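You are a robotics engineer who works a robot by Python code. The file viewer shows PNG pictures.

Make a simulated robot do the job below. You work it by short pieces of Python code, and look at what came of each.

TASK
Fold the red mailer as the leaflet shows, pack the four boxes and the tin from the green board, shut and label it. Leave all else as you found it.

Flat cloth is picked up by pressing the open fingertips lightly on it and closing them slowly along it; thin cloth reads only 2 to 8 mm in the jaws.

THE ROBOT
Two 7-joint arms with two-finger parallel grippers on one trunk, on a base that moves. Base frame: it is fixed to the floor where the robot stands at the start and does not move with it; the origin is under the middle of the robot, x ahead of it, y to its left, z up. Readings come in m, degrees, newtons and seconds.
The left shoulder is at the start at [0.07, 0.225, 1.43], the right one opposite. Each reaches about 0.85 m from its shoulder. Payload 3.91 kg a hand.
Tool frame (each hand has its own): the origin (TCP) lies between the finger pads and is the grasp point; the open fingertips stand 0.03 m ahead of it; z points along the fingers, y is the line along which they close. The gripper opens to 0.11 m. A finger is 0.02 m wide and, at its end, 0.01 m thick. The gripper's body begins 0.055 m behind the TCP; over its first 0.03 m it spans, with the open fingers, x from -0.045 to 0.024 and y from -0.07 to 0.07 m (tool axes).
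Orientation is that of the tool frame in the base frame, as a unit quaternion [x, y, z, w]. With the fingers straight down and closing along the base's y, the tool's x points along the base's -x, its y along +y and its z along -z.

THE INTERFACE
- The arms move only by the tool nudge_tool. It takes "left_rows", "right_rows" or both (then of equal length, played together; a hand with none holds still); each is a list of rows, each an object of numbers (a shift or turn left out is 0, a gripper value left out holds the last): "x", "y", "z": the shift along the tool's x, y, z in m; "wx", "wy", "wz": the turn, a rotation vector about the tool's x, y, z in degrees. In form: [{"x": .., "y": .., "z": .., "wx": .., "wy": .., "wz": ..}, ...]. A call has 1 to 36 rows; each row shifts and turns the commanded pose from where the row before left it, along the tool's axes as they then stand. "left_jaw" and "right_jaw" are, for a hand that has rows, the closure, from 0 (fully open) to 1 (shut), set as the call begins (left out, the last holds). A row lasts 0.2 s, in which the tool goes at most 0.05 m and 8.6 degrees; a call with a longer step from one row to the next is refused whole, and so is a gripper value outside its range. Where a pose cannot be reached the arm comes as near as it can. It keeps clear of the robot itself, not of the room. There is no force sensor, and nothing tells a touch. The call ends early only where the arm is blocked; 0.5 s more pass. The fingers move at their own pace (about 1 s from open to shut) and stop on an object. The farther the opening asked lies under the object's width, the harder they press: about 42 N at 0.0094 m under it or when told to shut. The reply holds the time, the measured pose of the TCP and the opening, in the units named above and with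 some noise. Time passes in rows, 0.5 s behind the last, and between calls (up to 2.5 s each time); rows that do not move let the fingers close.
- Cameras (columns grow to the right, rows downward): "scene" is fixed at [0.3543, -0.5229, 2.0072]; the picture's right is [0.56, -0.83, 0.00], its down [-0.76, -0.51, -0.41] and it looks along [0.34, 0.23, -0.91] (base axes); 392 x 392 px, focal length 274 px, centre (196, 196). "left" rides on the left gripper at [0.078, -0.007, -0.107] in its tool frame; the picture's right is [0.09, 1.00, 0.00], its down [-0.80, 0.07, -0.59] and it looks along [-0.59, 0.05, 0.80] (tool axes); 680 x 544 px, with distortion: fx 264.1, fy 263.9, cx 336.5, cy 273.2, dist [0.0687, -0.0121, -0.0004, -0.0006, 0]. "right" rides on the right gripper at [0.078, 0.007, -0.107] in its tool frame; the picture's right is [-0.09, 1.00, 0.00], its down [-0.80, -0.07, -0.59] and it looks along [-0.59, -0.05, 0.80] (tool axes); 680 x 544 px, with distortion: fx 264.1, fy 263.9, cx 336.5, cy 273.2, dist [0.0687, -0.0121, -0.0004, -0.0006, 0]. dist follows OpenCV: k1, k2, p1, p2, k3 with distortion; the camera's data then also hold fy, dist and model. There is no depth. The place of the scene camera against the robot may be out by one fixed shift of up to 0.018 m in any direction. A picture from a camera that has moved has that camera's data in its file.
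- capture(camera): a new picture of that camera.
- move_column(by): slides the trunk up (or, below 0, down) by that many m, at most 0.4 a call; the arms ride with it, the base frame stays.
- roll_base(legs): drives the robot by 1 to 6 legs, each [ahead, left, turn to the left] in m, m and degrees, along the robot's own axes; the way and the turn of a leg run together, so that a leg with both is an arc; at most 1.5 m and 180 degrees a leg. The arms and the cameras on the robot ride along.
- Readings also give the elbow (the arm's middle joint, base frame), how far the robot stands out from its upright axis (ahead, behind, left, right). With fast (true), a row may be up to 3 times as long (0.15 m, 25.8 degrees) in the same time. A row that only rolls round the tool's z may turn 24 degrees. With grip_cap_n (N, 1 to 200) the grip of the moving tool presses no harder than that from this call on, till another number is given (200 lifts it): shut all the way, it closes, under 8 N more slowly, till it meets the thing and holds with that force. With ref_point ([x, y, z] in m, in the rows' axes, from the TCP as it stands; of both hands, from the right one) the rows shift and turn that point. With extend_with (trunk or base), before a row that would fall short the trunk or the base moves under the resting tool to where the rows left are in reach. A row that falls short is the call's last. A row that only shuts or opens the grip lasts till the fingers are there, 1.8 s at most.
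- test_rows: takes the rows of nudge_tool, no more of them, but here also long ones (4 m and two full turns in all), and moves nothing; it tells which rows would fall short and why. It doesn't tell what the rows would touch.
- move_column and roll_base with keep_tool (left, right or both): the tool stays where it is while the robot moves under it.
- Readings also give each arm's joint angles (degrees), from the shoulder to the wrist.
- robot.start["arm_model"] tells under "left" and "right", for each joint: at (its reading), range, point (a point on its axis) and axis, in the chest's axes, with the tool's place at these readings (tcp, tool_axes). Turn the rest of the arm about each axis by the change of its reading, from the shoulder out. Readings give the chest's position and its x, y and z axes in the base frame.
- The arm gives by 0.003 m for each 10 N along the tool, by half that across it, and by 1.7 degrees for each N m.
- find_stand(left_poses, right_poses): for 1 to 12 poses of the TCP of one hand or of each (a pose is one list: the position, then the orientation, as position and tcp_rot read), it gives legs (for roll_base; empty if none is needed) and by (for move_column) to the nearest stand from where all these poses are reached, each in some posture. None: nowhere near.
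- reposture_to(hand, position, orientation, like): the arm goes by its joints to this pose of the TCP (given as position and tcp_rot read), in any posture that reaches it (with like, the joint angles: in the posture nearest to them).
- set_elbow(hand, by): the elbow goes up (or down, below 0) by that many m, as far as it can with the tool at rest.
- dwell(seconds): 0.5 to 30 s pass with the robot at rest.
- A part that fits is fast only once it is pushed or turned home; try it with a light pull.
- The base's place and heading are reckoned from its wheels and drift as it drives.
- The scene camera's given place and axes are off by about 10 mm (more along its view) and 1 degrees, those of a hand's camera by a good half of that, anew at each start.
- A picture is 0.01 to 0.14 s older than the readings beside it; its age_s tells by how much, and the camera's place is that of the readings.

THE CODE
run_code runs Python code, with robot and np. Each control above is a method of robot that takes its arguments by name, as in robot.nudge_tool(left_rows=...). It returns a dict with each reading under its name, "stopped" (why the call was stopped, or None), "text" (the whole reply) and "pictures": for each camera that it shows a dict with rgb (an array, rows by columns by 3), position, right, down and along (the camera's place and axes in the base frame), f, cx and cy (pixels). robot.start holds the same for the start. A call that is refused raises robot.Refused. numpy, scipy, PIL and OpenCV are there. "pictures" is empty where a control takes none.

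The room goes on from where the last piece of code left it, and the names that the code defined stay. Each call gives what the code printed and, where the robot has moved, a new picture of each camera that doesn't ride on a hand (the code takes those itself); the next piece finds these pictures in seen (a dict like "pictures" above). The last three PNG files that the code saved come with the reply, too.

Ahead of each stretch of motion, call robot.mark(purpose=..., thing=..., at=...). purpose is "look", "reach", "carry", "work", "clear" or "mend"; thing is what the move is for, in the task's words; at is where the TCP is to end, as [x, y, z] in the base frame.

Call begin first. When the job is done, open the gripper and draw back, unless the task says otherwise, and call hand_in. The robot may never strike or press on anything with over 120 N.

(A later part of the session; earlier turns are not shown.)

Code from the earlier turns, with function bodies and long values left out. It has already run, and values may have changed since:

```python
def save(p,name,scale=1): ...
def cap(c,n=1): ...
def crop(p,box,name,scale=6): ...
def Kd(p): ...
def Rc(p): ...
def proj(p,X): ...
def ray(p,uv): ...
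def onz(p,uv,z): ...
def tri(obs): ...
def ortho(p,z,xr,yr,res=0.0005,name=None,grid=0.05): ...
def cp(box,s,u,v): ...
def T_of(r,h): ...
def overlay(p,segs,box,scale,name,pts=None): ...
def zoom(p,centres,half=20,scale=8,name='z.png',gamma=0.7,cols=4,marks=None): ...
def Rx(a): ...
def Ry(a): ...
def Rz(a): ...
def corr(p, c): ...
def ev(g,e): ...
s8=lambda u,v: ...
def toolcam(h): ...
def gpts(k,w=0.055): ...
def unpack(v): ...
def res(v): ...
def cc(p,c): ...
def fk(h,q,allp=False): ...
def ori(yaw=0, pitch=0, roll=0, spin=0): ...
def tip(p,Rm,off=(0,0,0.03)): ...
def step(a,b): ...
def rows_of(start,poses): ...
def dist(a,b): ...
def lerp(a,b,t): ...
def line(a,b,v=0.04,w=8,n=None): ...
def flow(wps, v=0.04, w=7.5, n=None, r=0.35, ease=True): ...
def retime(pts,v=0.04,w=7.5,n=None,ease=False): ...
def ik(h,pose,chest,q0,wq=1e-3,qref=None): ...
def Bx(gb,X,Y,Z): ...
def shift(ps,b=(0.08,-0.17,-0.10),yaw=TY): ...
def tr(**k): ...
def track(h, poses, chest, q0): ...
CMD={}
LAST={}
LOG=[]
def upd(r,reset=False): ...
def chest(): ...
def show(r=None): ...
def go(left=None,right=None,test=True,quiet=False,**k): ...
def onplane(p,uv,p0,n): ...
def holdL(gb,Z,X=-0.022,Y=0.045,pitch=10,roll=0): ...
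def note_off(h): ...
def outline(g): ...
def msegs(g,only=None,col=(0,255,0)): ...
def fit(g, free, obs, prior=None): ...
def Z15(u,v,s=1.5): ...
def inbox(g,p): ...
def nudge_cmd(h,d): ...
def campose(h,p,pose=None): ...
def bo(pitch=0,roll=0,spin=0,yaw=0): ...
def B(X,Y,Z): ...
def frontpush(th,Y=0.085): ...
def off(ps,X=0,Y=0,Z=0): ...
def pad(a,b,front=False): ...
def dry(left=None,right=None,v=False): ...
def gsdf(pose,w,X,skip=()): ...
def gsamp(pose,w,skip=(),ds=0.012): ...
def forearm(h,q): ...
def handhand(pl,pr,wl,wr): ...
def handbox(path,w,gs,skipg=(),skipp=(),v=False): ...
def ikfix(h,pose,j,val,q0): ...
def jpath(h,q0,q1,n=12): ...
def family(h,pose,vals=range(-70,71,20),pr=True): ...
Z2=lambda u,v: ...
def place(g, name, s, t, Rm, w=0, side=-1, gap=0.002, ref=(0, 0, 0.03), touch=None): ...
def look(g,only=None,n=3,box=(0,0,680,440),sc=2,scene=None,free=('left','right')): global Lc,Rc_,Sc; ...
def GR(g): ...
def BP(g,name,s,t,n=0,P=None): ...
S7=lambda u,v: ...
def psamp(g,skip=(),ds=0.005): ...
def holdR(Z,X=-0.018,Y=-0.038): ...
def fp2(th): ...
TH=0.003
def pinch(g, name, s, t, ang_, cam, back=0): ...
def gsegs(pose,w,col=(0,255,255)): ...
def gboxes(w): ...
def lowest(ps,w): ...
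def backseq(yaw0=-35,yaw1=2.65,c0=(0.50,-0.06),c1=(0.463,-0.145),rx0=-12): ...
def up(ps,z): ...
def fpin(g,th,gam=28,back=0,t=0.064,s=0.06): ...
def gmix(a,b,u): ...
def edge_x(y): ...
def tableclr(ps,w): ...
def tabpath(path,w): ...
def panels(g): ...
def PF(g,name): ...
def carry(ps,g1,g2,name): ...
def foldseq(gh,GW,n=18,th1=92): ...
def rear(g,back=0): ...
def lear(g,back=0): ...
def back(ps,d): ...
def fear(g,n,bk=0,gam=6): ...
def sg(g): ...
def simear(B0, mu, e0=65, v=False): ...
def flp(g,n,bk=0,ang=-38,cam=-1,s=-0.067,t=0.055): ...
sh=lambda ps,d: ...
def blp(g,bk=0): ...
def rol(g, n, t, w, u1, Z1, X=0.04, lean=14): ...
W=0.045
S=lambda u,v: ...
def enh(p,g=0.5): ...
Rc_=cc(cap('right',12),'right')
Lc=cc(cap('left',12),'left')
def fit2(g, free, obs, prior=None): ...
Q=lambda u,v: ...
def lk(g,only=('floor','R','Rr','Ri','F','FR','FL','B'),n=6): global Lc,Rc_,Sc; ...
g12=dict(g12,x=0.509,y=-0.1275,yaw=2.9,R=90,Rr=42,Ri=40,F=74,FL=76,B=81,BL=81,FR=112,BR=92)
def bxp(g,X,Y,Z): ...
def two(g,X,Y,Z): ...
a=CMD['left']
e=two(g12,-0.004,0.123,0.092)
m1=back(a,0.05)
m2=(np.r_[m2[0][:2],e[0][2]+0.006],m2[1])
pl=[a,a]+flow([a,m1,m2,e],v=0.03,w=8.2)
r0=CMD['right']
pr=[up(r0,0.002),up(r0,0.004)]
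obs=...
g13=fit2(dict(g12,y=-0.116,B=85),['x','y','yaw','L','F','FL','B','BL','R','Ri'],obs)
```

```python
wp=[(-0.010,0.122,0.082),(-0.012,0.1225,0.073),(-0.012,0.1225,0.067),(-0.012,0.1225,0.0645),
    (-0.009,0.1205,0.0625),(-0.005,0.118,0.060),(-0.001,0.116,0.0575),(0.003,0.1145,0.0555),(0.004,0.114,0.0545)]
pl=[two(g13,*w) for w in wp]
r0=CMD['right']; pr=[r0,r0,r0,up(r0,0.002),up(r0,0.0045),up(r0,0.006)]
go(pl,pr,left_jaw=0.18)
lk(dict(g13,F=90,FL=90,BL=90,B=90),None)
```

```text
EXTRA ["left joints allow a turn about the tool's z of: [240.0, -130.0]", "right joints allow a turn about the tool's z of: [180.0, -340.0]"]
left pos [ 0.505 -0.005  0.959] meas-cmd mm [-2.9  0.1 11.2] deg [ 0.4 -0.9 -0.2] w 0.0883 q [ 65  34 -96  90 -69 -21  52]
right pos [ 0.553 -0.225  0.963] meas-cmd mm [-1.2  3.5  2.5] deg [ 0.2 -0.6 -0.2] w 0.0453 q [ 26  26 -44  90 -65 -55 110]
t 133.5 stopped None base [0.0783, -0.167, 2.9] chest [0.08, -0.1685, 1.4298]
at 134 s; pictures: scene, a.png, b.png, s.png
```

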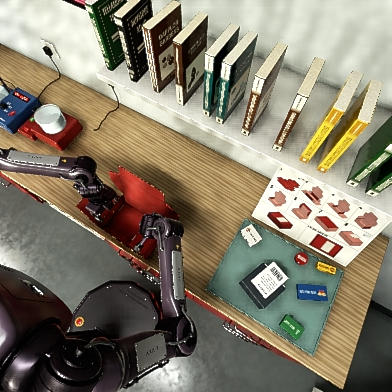

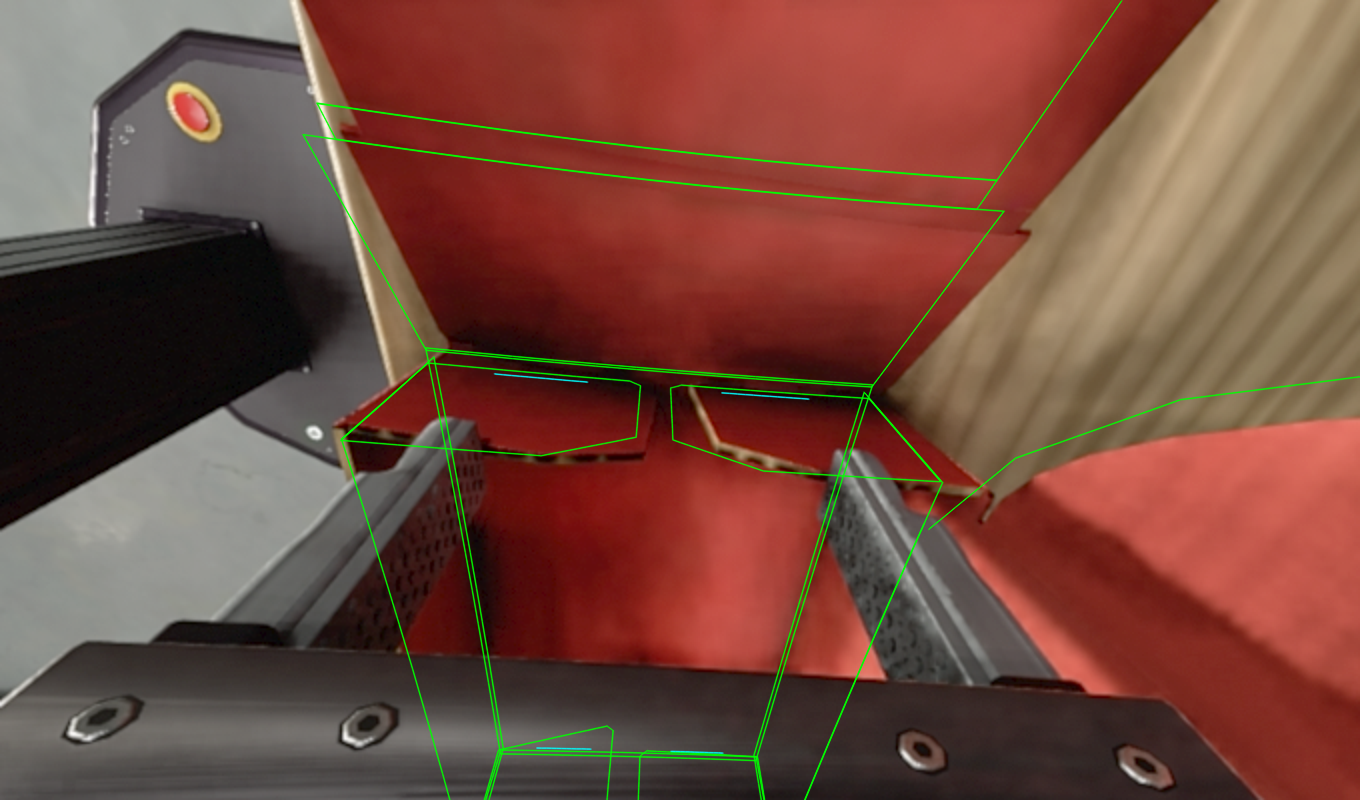

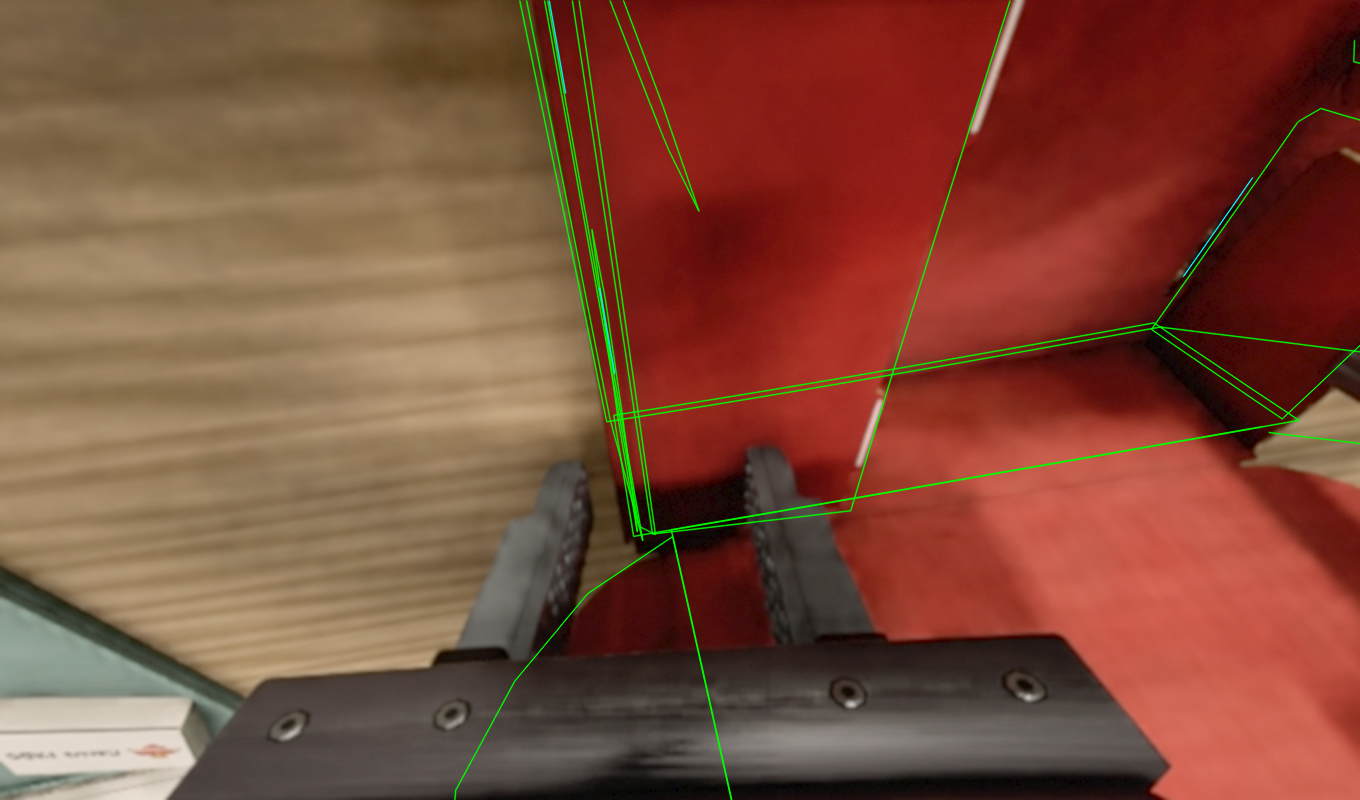

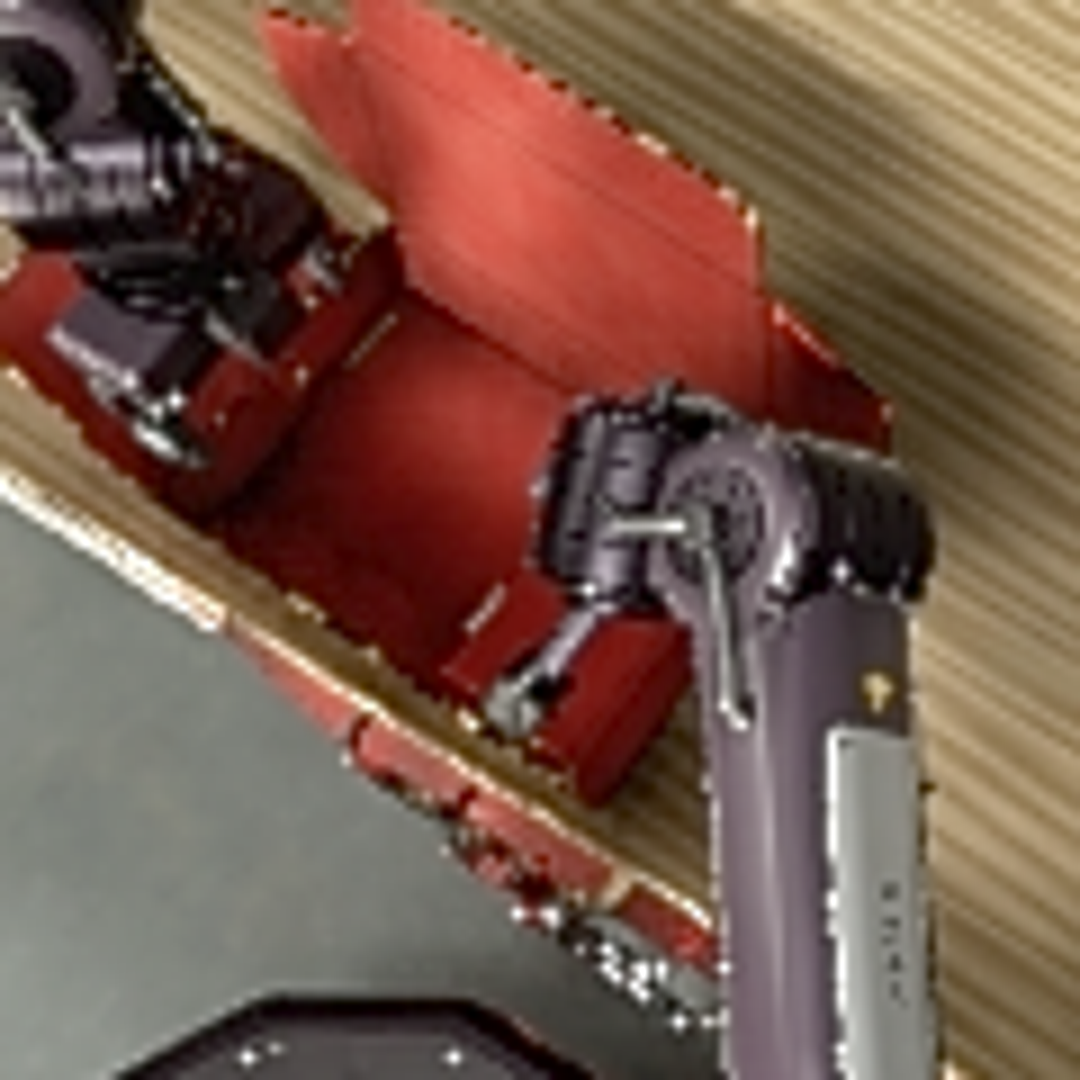

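```python
obs=[(Lc,'L','-bo',0,0,*Z2(450,345)),(Lc,'L','bo',0,0,*Z2(888,392)),(Lc,'L','-bo','H',0,*Z2(342,130)),(Lc,'L','bo','H',0,*Z2(1030,233)),
(Lc,'FL',0.0635,0,-TH/2,*Z2(338,428)),(Lc,'FL','ht','le',-TH/2,*Z2(645,457)),(Lc,'FL','hb','le',-TH/2,*Z2(658,392)),
(Lc,'BL',0.0635,0,-TH/2,*Z2(988,493)),(Lc,'BL','ht','le',-TH/2,*Z2(716,444)),(Lc,'BL','hb','le',-TH/2,*Z2(692,388))]
obs+=[(Rc_,'R','bo','H',-TH,*Z2(637,551)),(Rc_,'R',None,0,-TH,*Z2(528,0)),(Rc_,'Ri',None,'hi',-TH,*Z2(957,160)),(Rc_,'Ri',None,'hi',-TH,*Z2(885,370)),(Rc_,'B','ae',0,0,*Z2(1146,340)),(Rc_,'B','ae','Hb',0,*Z2(1252,448))]
g14=fit2(dict(g13,F=85,B=82,FL=90,BL=90),['x','y','yaw','L','F','FL','B','BL','R','Ri'],obs)
for nm in ('FL','BL'):
    for t in (0.02,0.03,0.04,0.048): print(nm,t,inbox(g14,BP(g14,nm,0.0635,t,-TH/2)))
m=T_of(LAST,'left'); print(inbox(g14,m[0]+m[1]@[0,0,0.03]))
m=T_of(LAST,'right')
for s in (1,-1): print(inbox(g14,m[0]+m[1]@np.array([0.007,s*W/2,0.03])))
```

```text
{'x': 0.5128, 'y': -0.1189, 'yaw': 0.8809, 'L': 37.5144, 'F': 84.7231, 'FL': 92.5405, 'B': 84.0661, 'BL': 88.7863, 'R': 96.0022, 'Ri': 45.7997} res [-1.9 -0.1  0.1  0.8 -0.4  1.1  2.6 -1.5  1.4 -1.6 -1.6 -2.7 -0.8  2.7 -0.2 -3.4  1.1  0.2  1.3  0.3 -1.  -4.5 -4.5 -0.5  0.6 -4.  -0.6  2.9  1.7]
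FL 0.02 [-0.064  0.114  0.064]
FL 0.03 [-0.054  0.114  0.064]
FL 0.04 [-0.044  0.114  0.065]
FL 0.048 [-0.036  0.113  0.066]
BL 0.02 [0.064 0.116 0.064]
BL 0.03 [0.054 0.116 0.065]
BL 0.04 [0.044 0.116 0.066]
BL 0.048 [0.036 0.116 0.067]
[-0.005  0.114  0.066]
[ 0.038 -0.08   0.072]
[ 0.04  -0.124  0.066]
at 134 s; pictures: none, as the robot has not moved
```

```python
l0=CMD['left']; l1=sh(l0,(-0.002,0,0))
go([l0,l1,l1],None,left_jaw=0.335)
lk(dict(g14,F=90,B=90),None)
```

```text
EXTRA ["left joints allow a turn about the tool's z of: [240.0, -130.0]"]
left pos [ 0.506 -0.006  0.954] meas-cmd mm [-0.1 -0.6  6.2] deg [ 0.3  0.  -0.3] w 0.0725 q [ 66  34 -97  89 -69 -20  52]
right pos [ 0.553 -0.226  0.961] meas-cmd mm [-0.8  1.8  0.7] deg [ 0.4 -0.2  0.1] w 0.0453 q [ 26  26 -44  90 -65 -54 110]
t 134.7 stopped None base [0.0786, -0.167, 2.9] chest [0.0827, -0.1684, 1.4302]
at 135 s; pictures: scene, a.png, b.png, s.png
```

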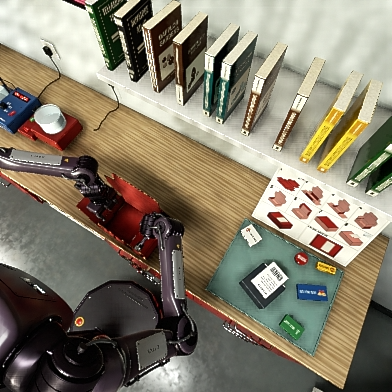

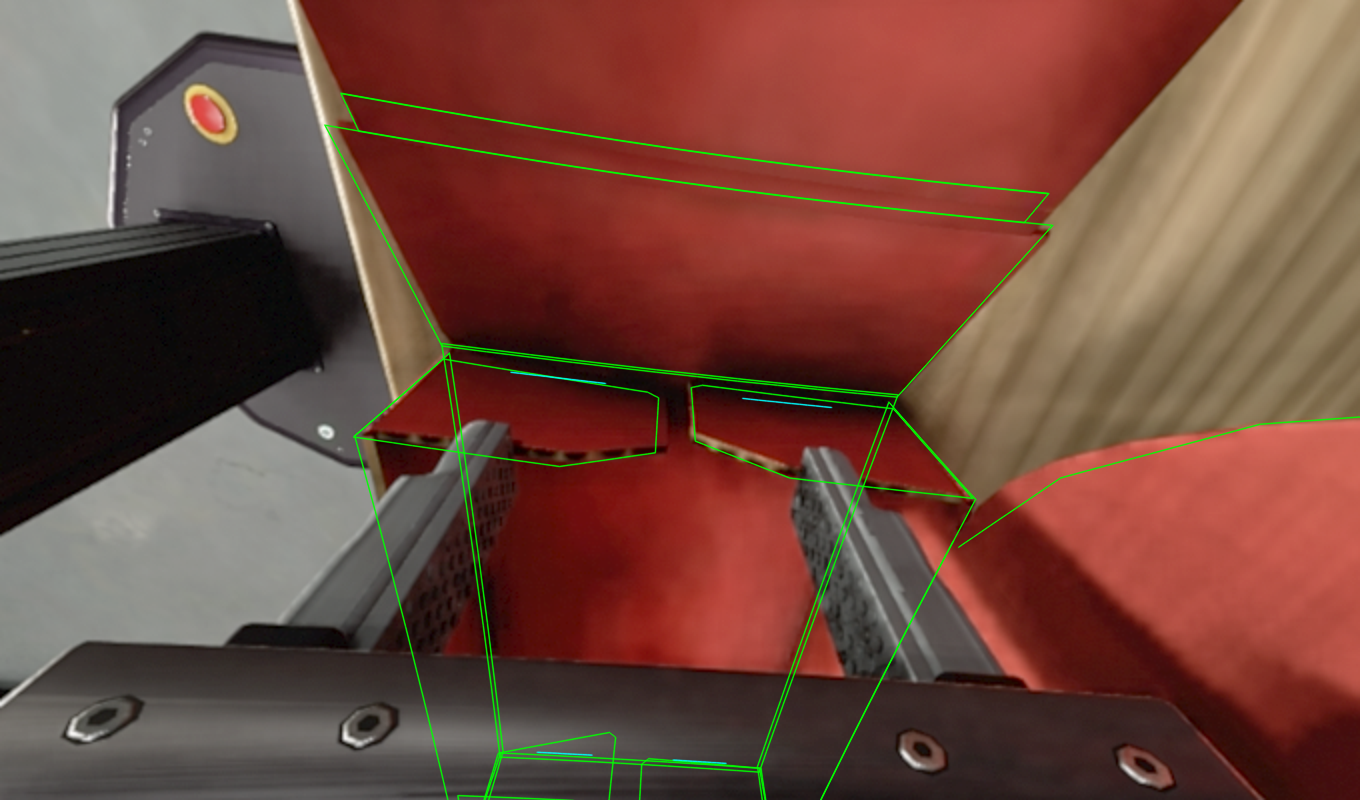

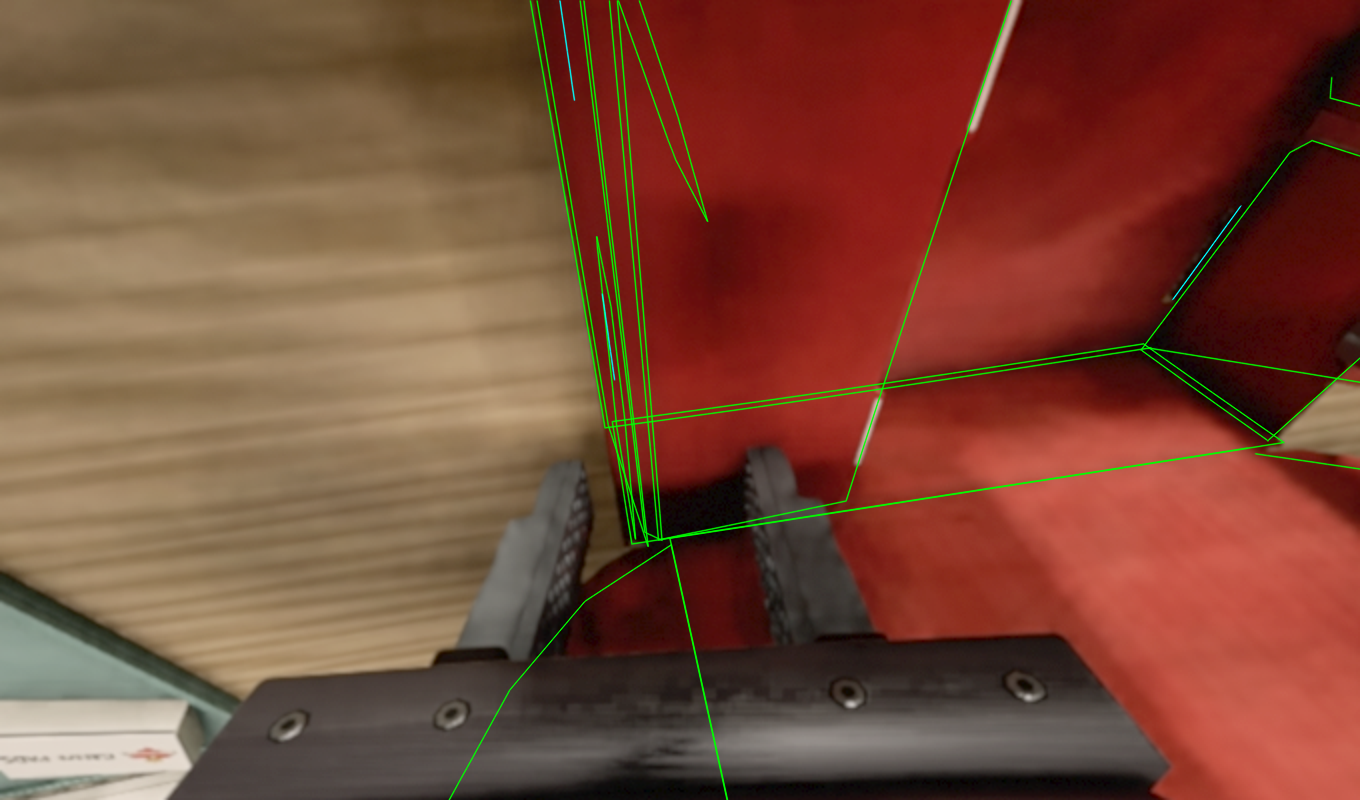

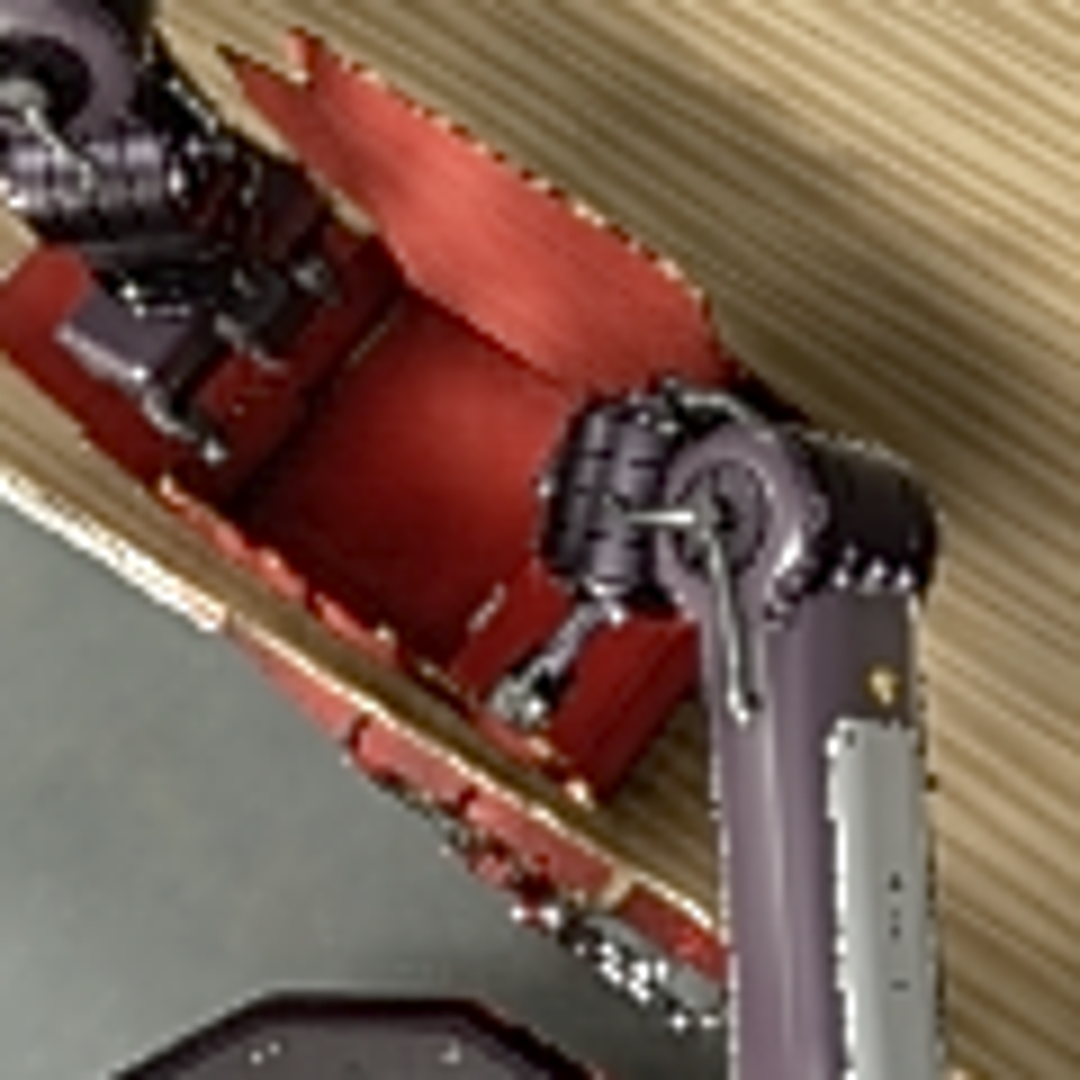

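```python
g15=dict(g14,F=90,B=90,R=90,x=0.5135,FR=90,BR=90)
dR=np.array([-0.001,0.0015,-0.0015])
robot.mark(purpose='work',thing='right inner wall of the red mailer',at=[float(v) for v in rol(g15,'R',90,0.01,0,0.03)[0]])
pB=retime([CMD['right'],sh(rol(g15,'R',87,W,-0.0005,0.055,X=0.037),-dR),sh(rol(g15,'R',90,W,-0.001,0.046,X=0.036),-dR)],v=0.007,w=3.5)
print(len(pB)); go(None,pB)
lk(dict(g15,Rr=60,Ri=60),('floor','R','Rr','Ri'))
```

```text
4
EXTRA ["right joints allow a turn about the tool's z of: [190.0, -350.0]"]
left pos [ 0.506 -0.006  0.954] meas-cmd mm [-0.4 -0.6  6.3] deg [ 0.2  0.4 -0.3] w 0.0726 q [ 66  34 -97  89 -69 -20  52]
right pos [ 0.551 -0.214  0.942] meas-cmd mm [-0.5  2.1  0.9] deg [ 0.1 -0.5 -0.1] w 0.0453 q [ 28  20 -49  85 -65 -65 112]
t 136.0 stopped None base [0.0785, -0.167, 2.9] chest [0.0829, -0.1686, 1.4302]
at 136 s; pictures: scene, a.png, b.png, s.png
```

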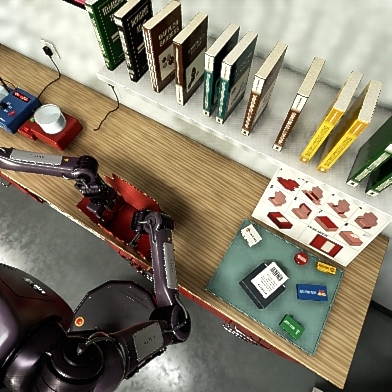

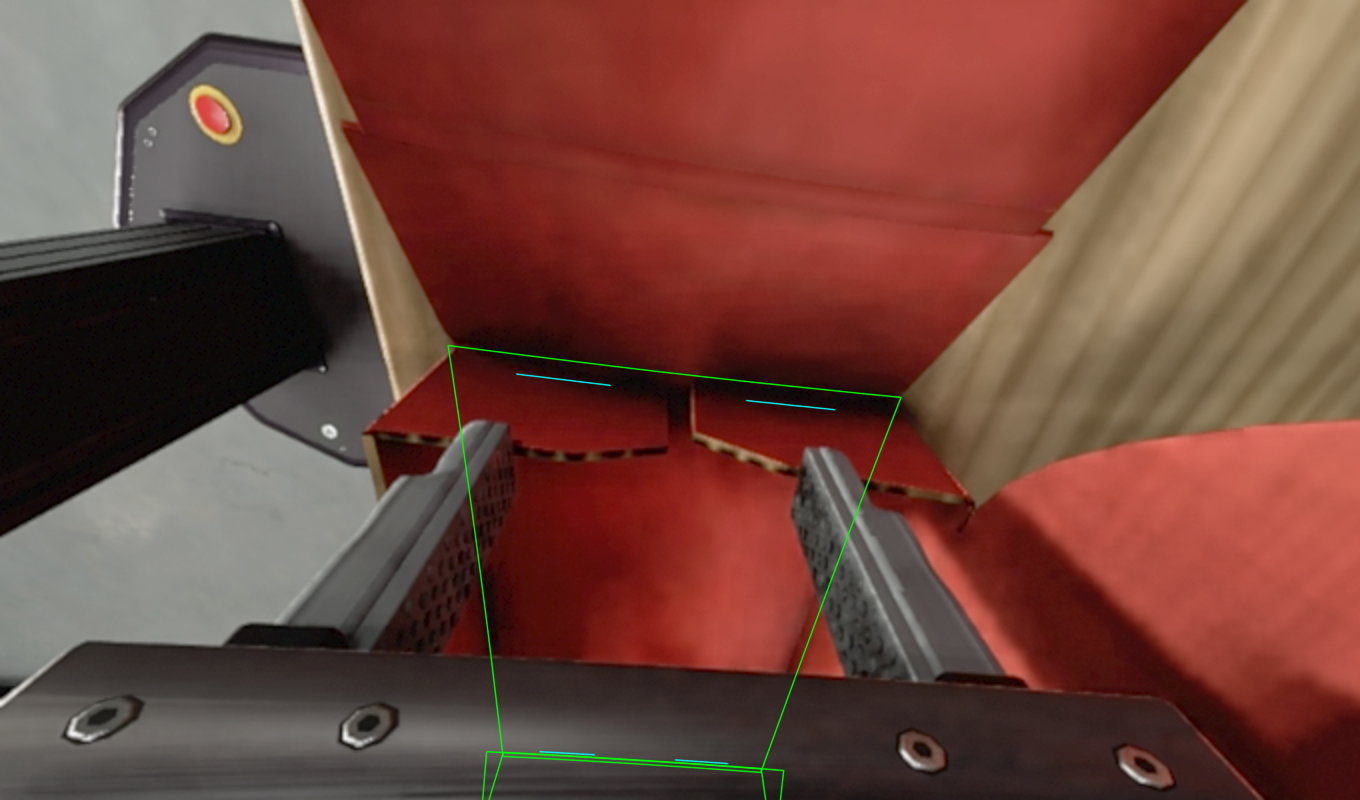

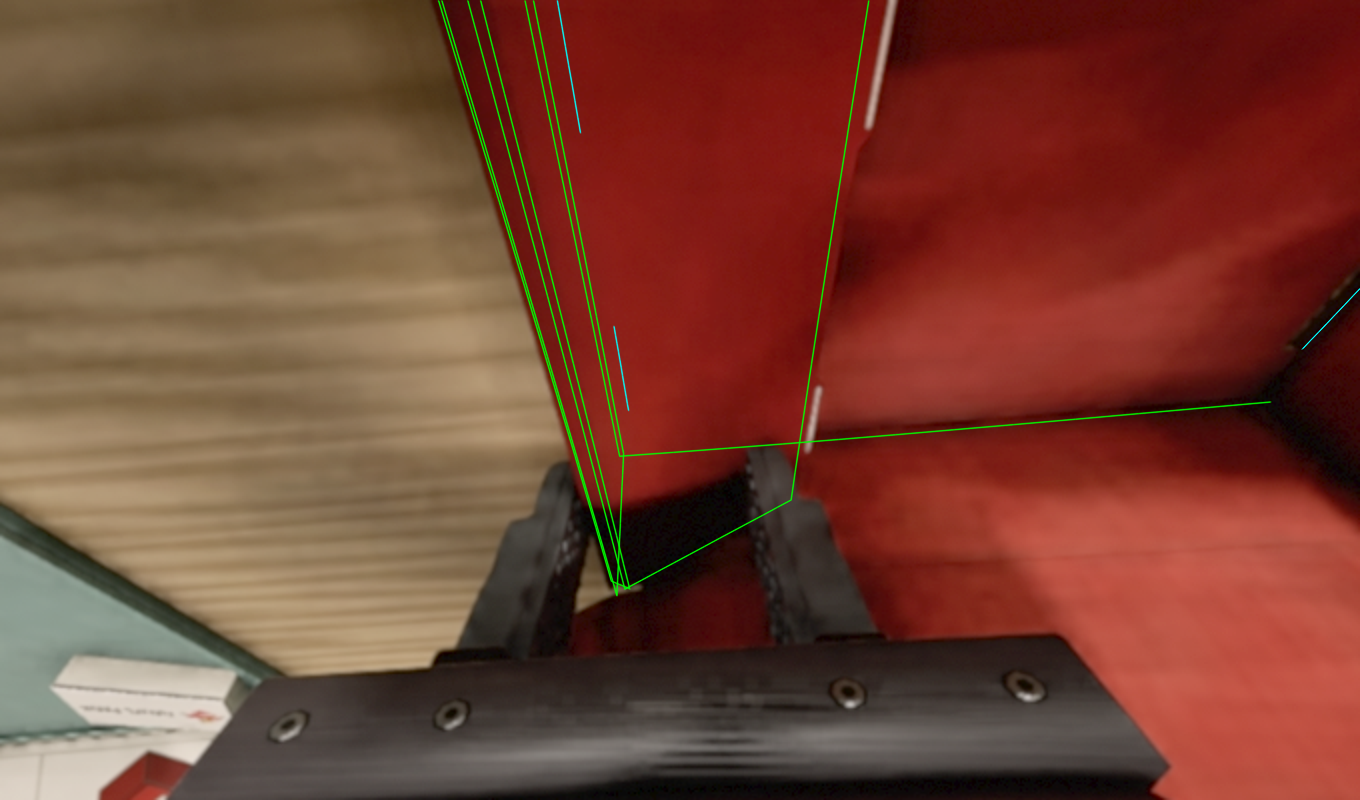

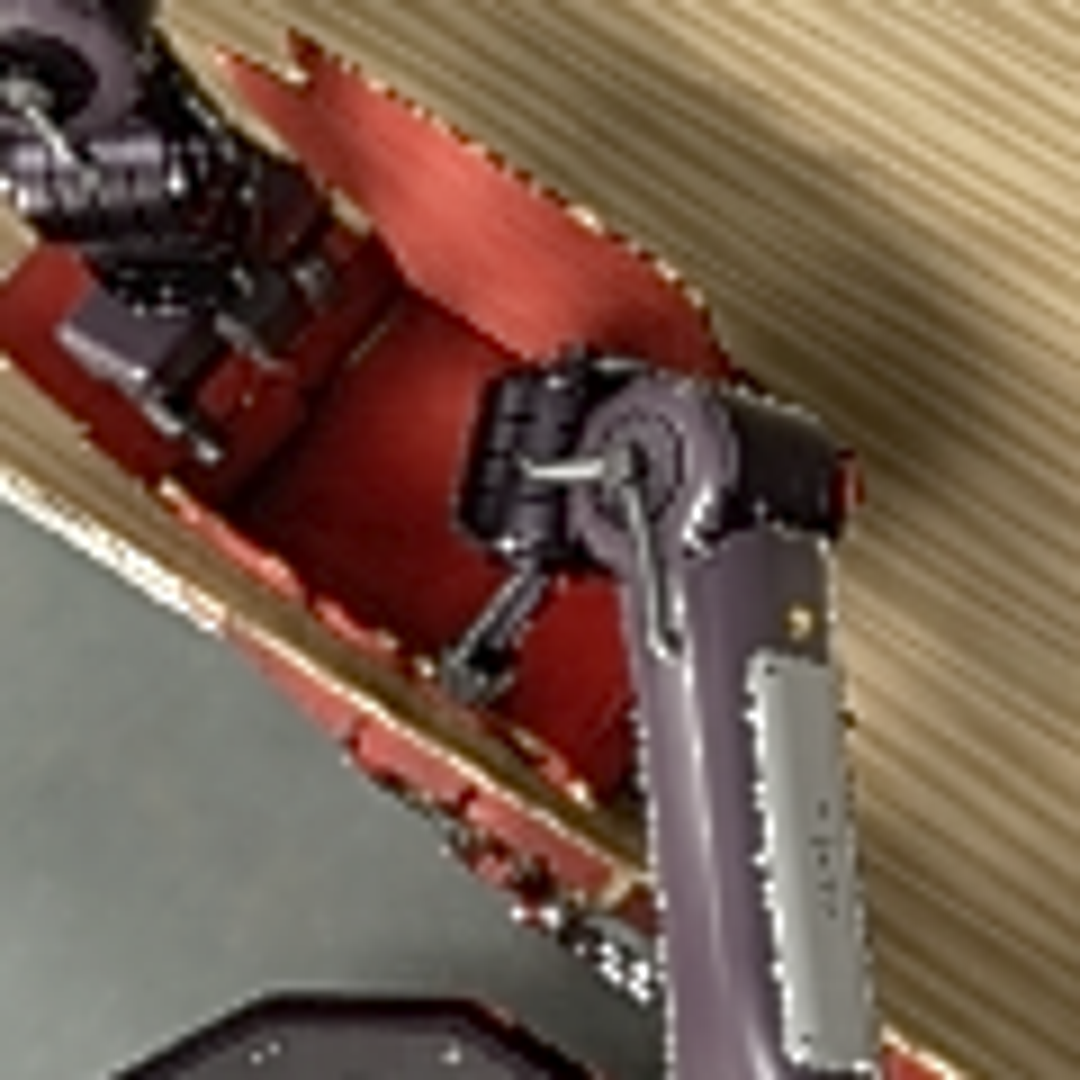

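```python
f=lambda w,u,Z: sh(rol(g15,'R',90,w,u,Z,X=0.036),-dR)
go(None,[f(W,-0.001,0.039),f(W,-0.001,0.034)],quiet=True)
go(None,[f(0.028,-0.001,0.031),f(0.028,-0.001,0.028)],right_jaw=1-0.028/0.11)
lk(dict(g15,Rr=75,Ri=75),('floor','R','Rr','Ri'))
```

```text
EXTRA ["right joints allow a turn about the tool's z of: [190.0, -350.0]"]
EXTRA ["right joints allow a turn about the tool's z of: [190.0, -350.0]"]
left pos [ 0.506 -0.006  0.954] meas-cmd mm [-0.3 -0.6  6.3] deg [ 0.2  0.4 -0.3] w 0.0727 q [ 66  34 -97  89 -69 -20  52]
right pos [ 0.551 -0.224  0.926] meas-cmd mm [-0.8  1.3  2.6] deg [-0.2 -0.4 -0.2] w 0.0283 q [ 28  22 -52  83 -59 -62 109]
t 137.7 stopped None base [0.0785, -0.167, 2.9] chest [0.0825, -0.1688, 1.4302]
at 138 s; pictures: scene, a.png, b.png, s.png
```

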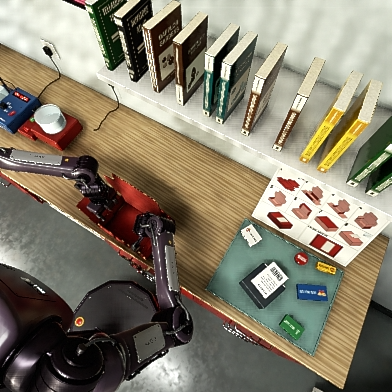

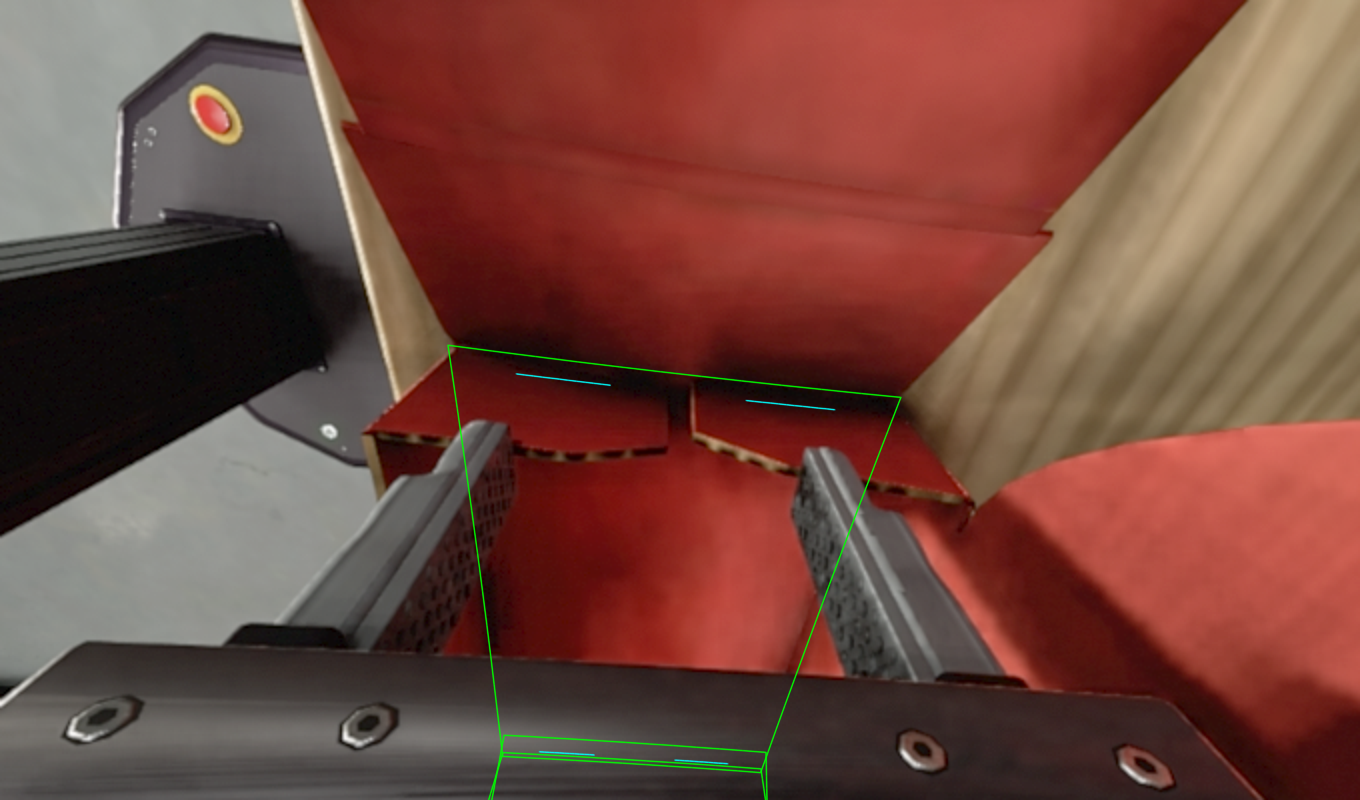

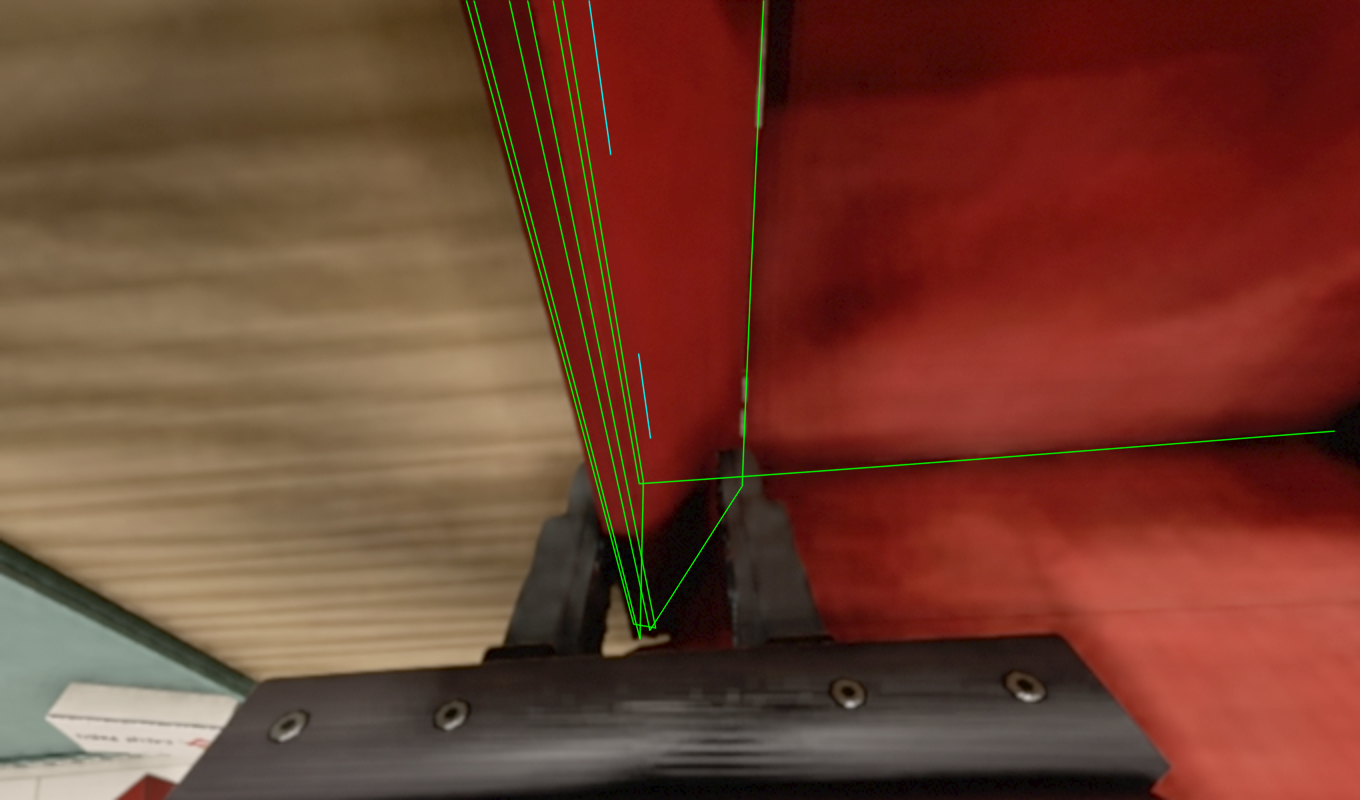

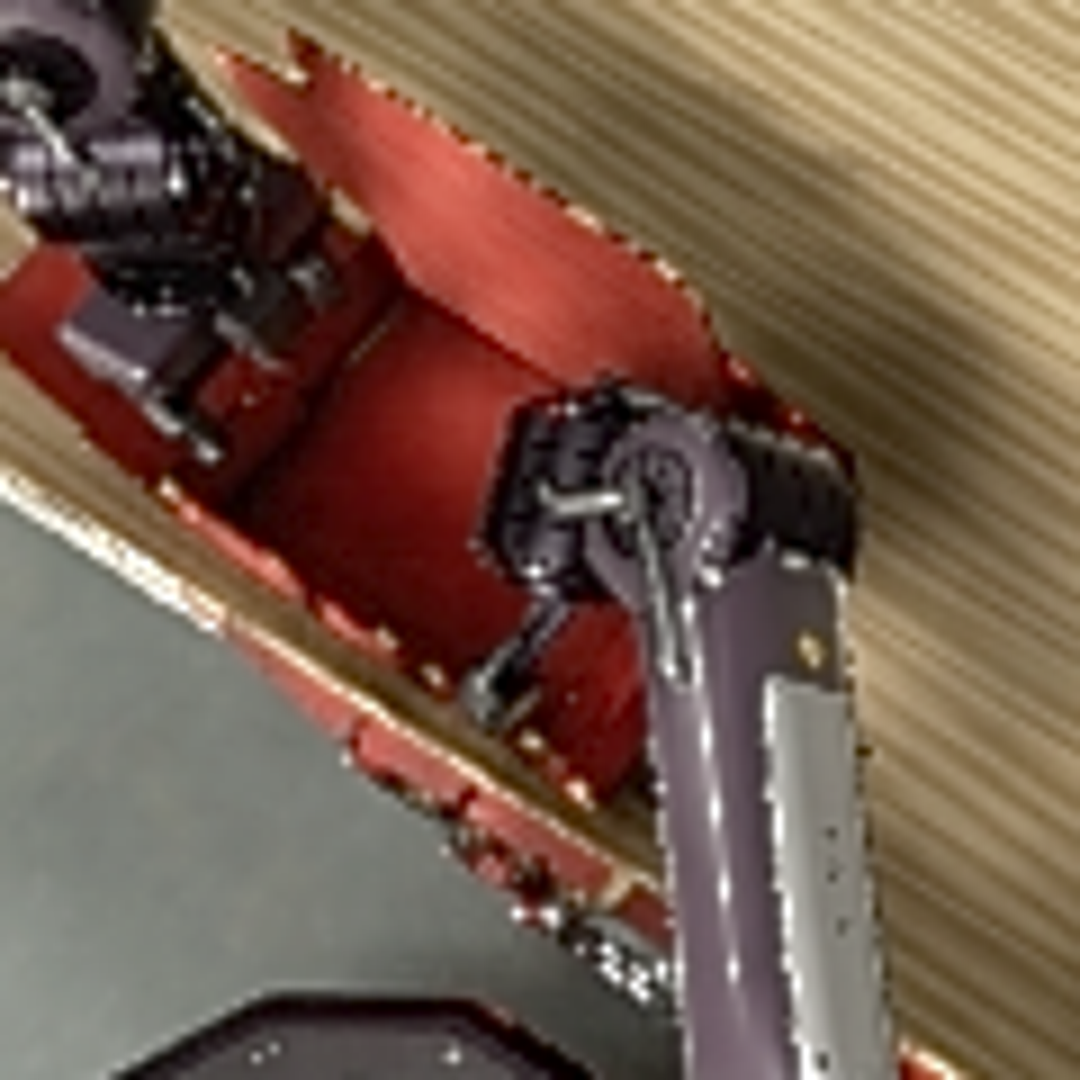

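```python
go(None,[f(0.0095,-0.001,0.029)]*3,right_jaw=1)
lk(dict(g15,Rr=90,Ri=90),('floor',))
print([l for l in LOG[-1].split('\n') if 'click' in l.lower() or 'sound' in l.lower() or 'hear' in l.lower()])
```

```text
EXTRA ["right joints allow a turn about the tool's z of: [190.0, -340.0]"]
left pos [ 0.506 -0.005  0.954] meas-cmd mm [-0.2 -0.3  6.3] deg [ 0.2  0.4 -0.1] w 0.0727 q [ 66  34 -97  89 -69 -20  52]
right pos [ 0.552 -0.233  0.923] meas-cmd mm [ 0.   1.7 -0.8] deg [-0.2  0.1 -0.2] w 0.0084 q [ 27  23 -51  84 -60 -62 109]
t 139.1 stopped None base [0.0785, -0.167, 2.9] chest [0.0829, -0.1681, 1.4302]
[]
at 139 s; pictures: scene, a.png, b.png, s.png
```

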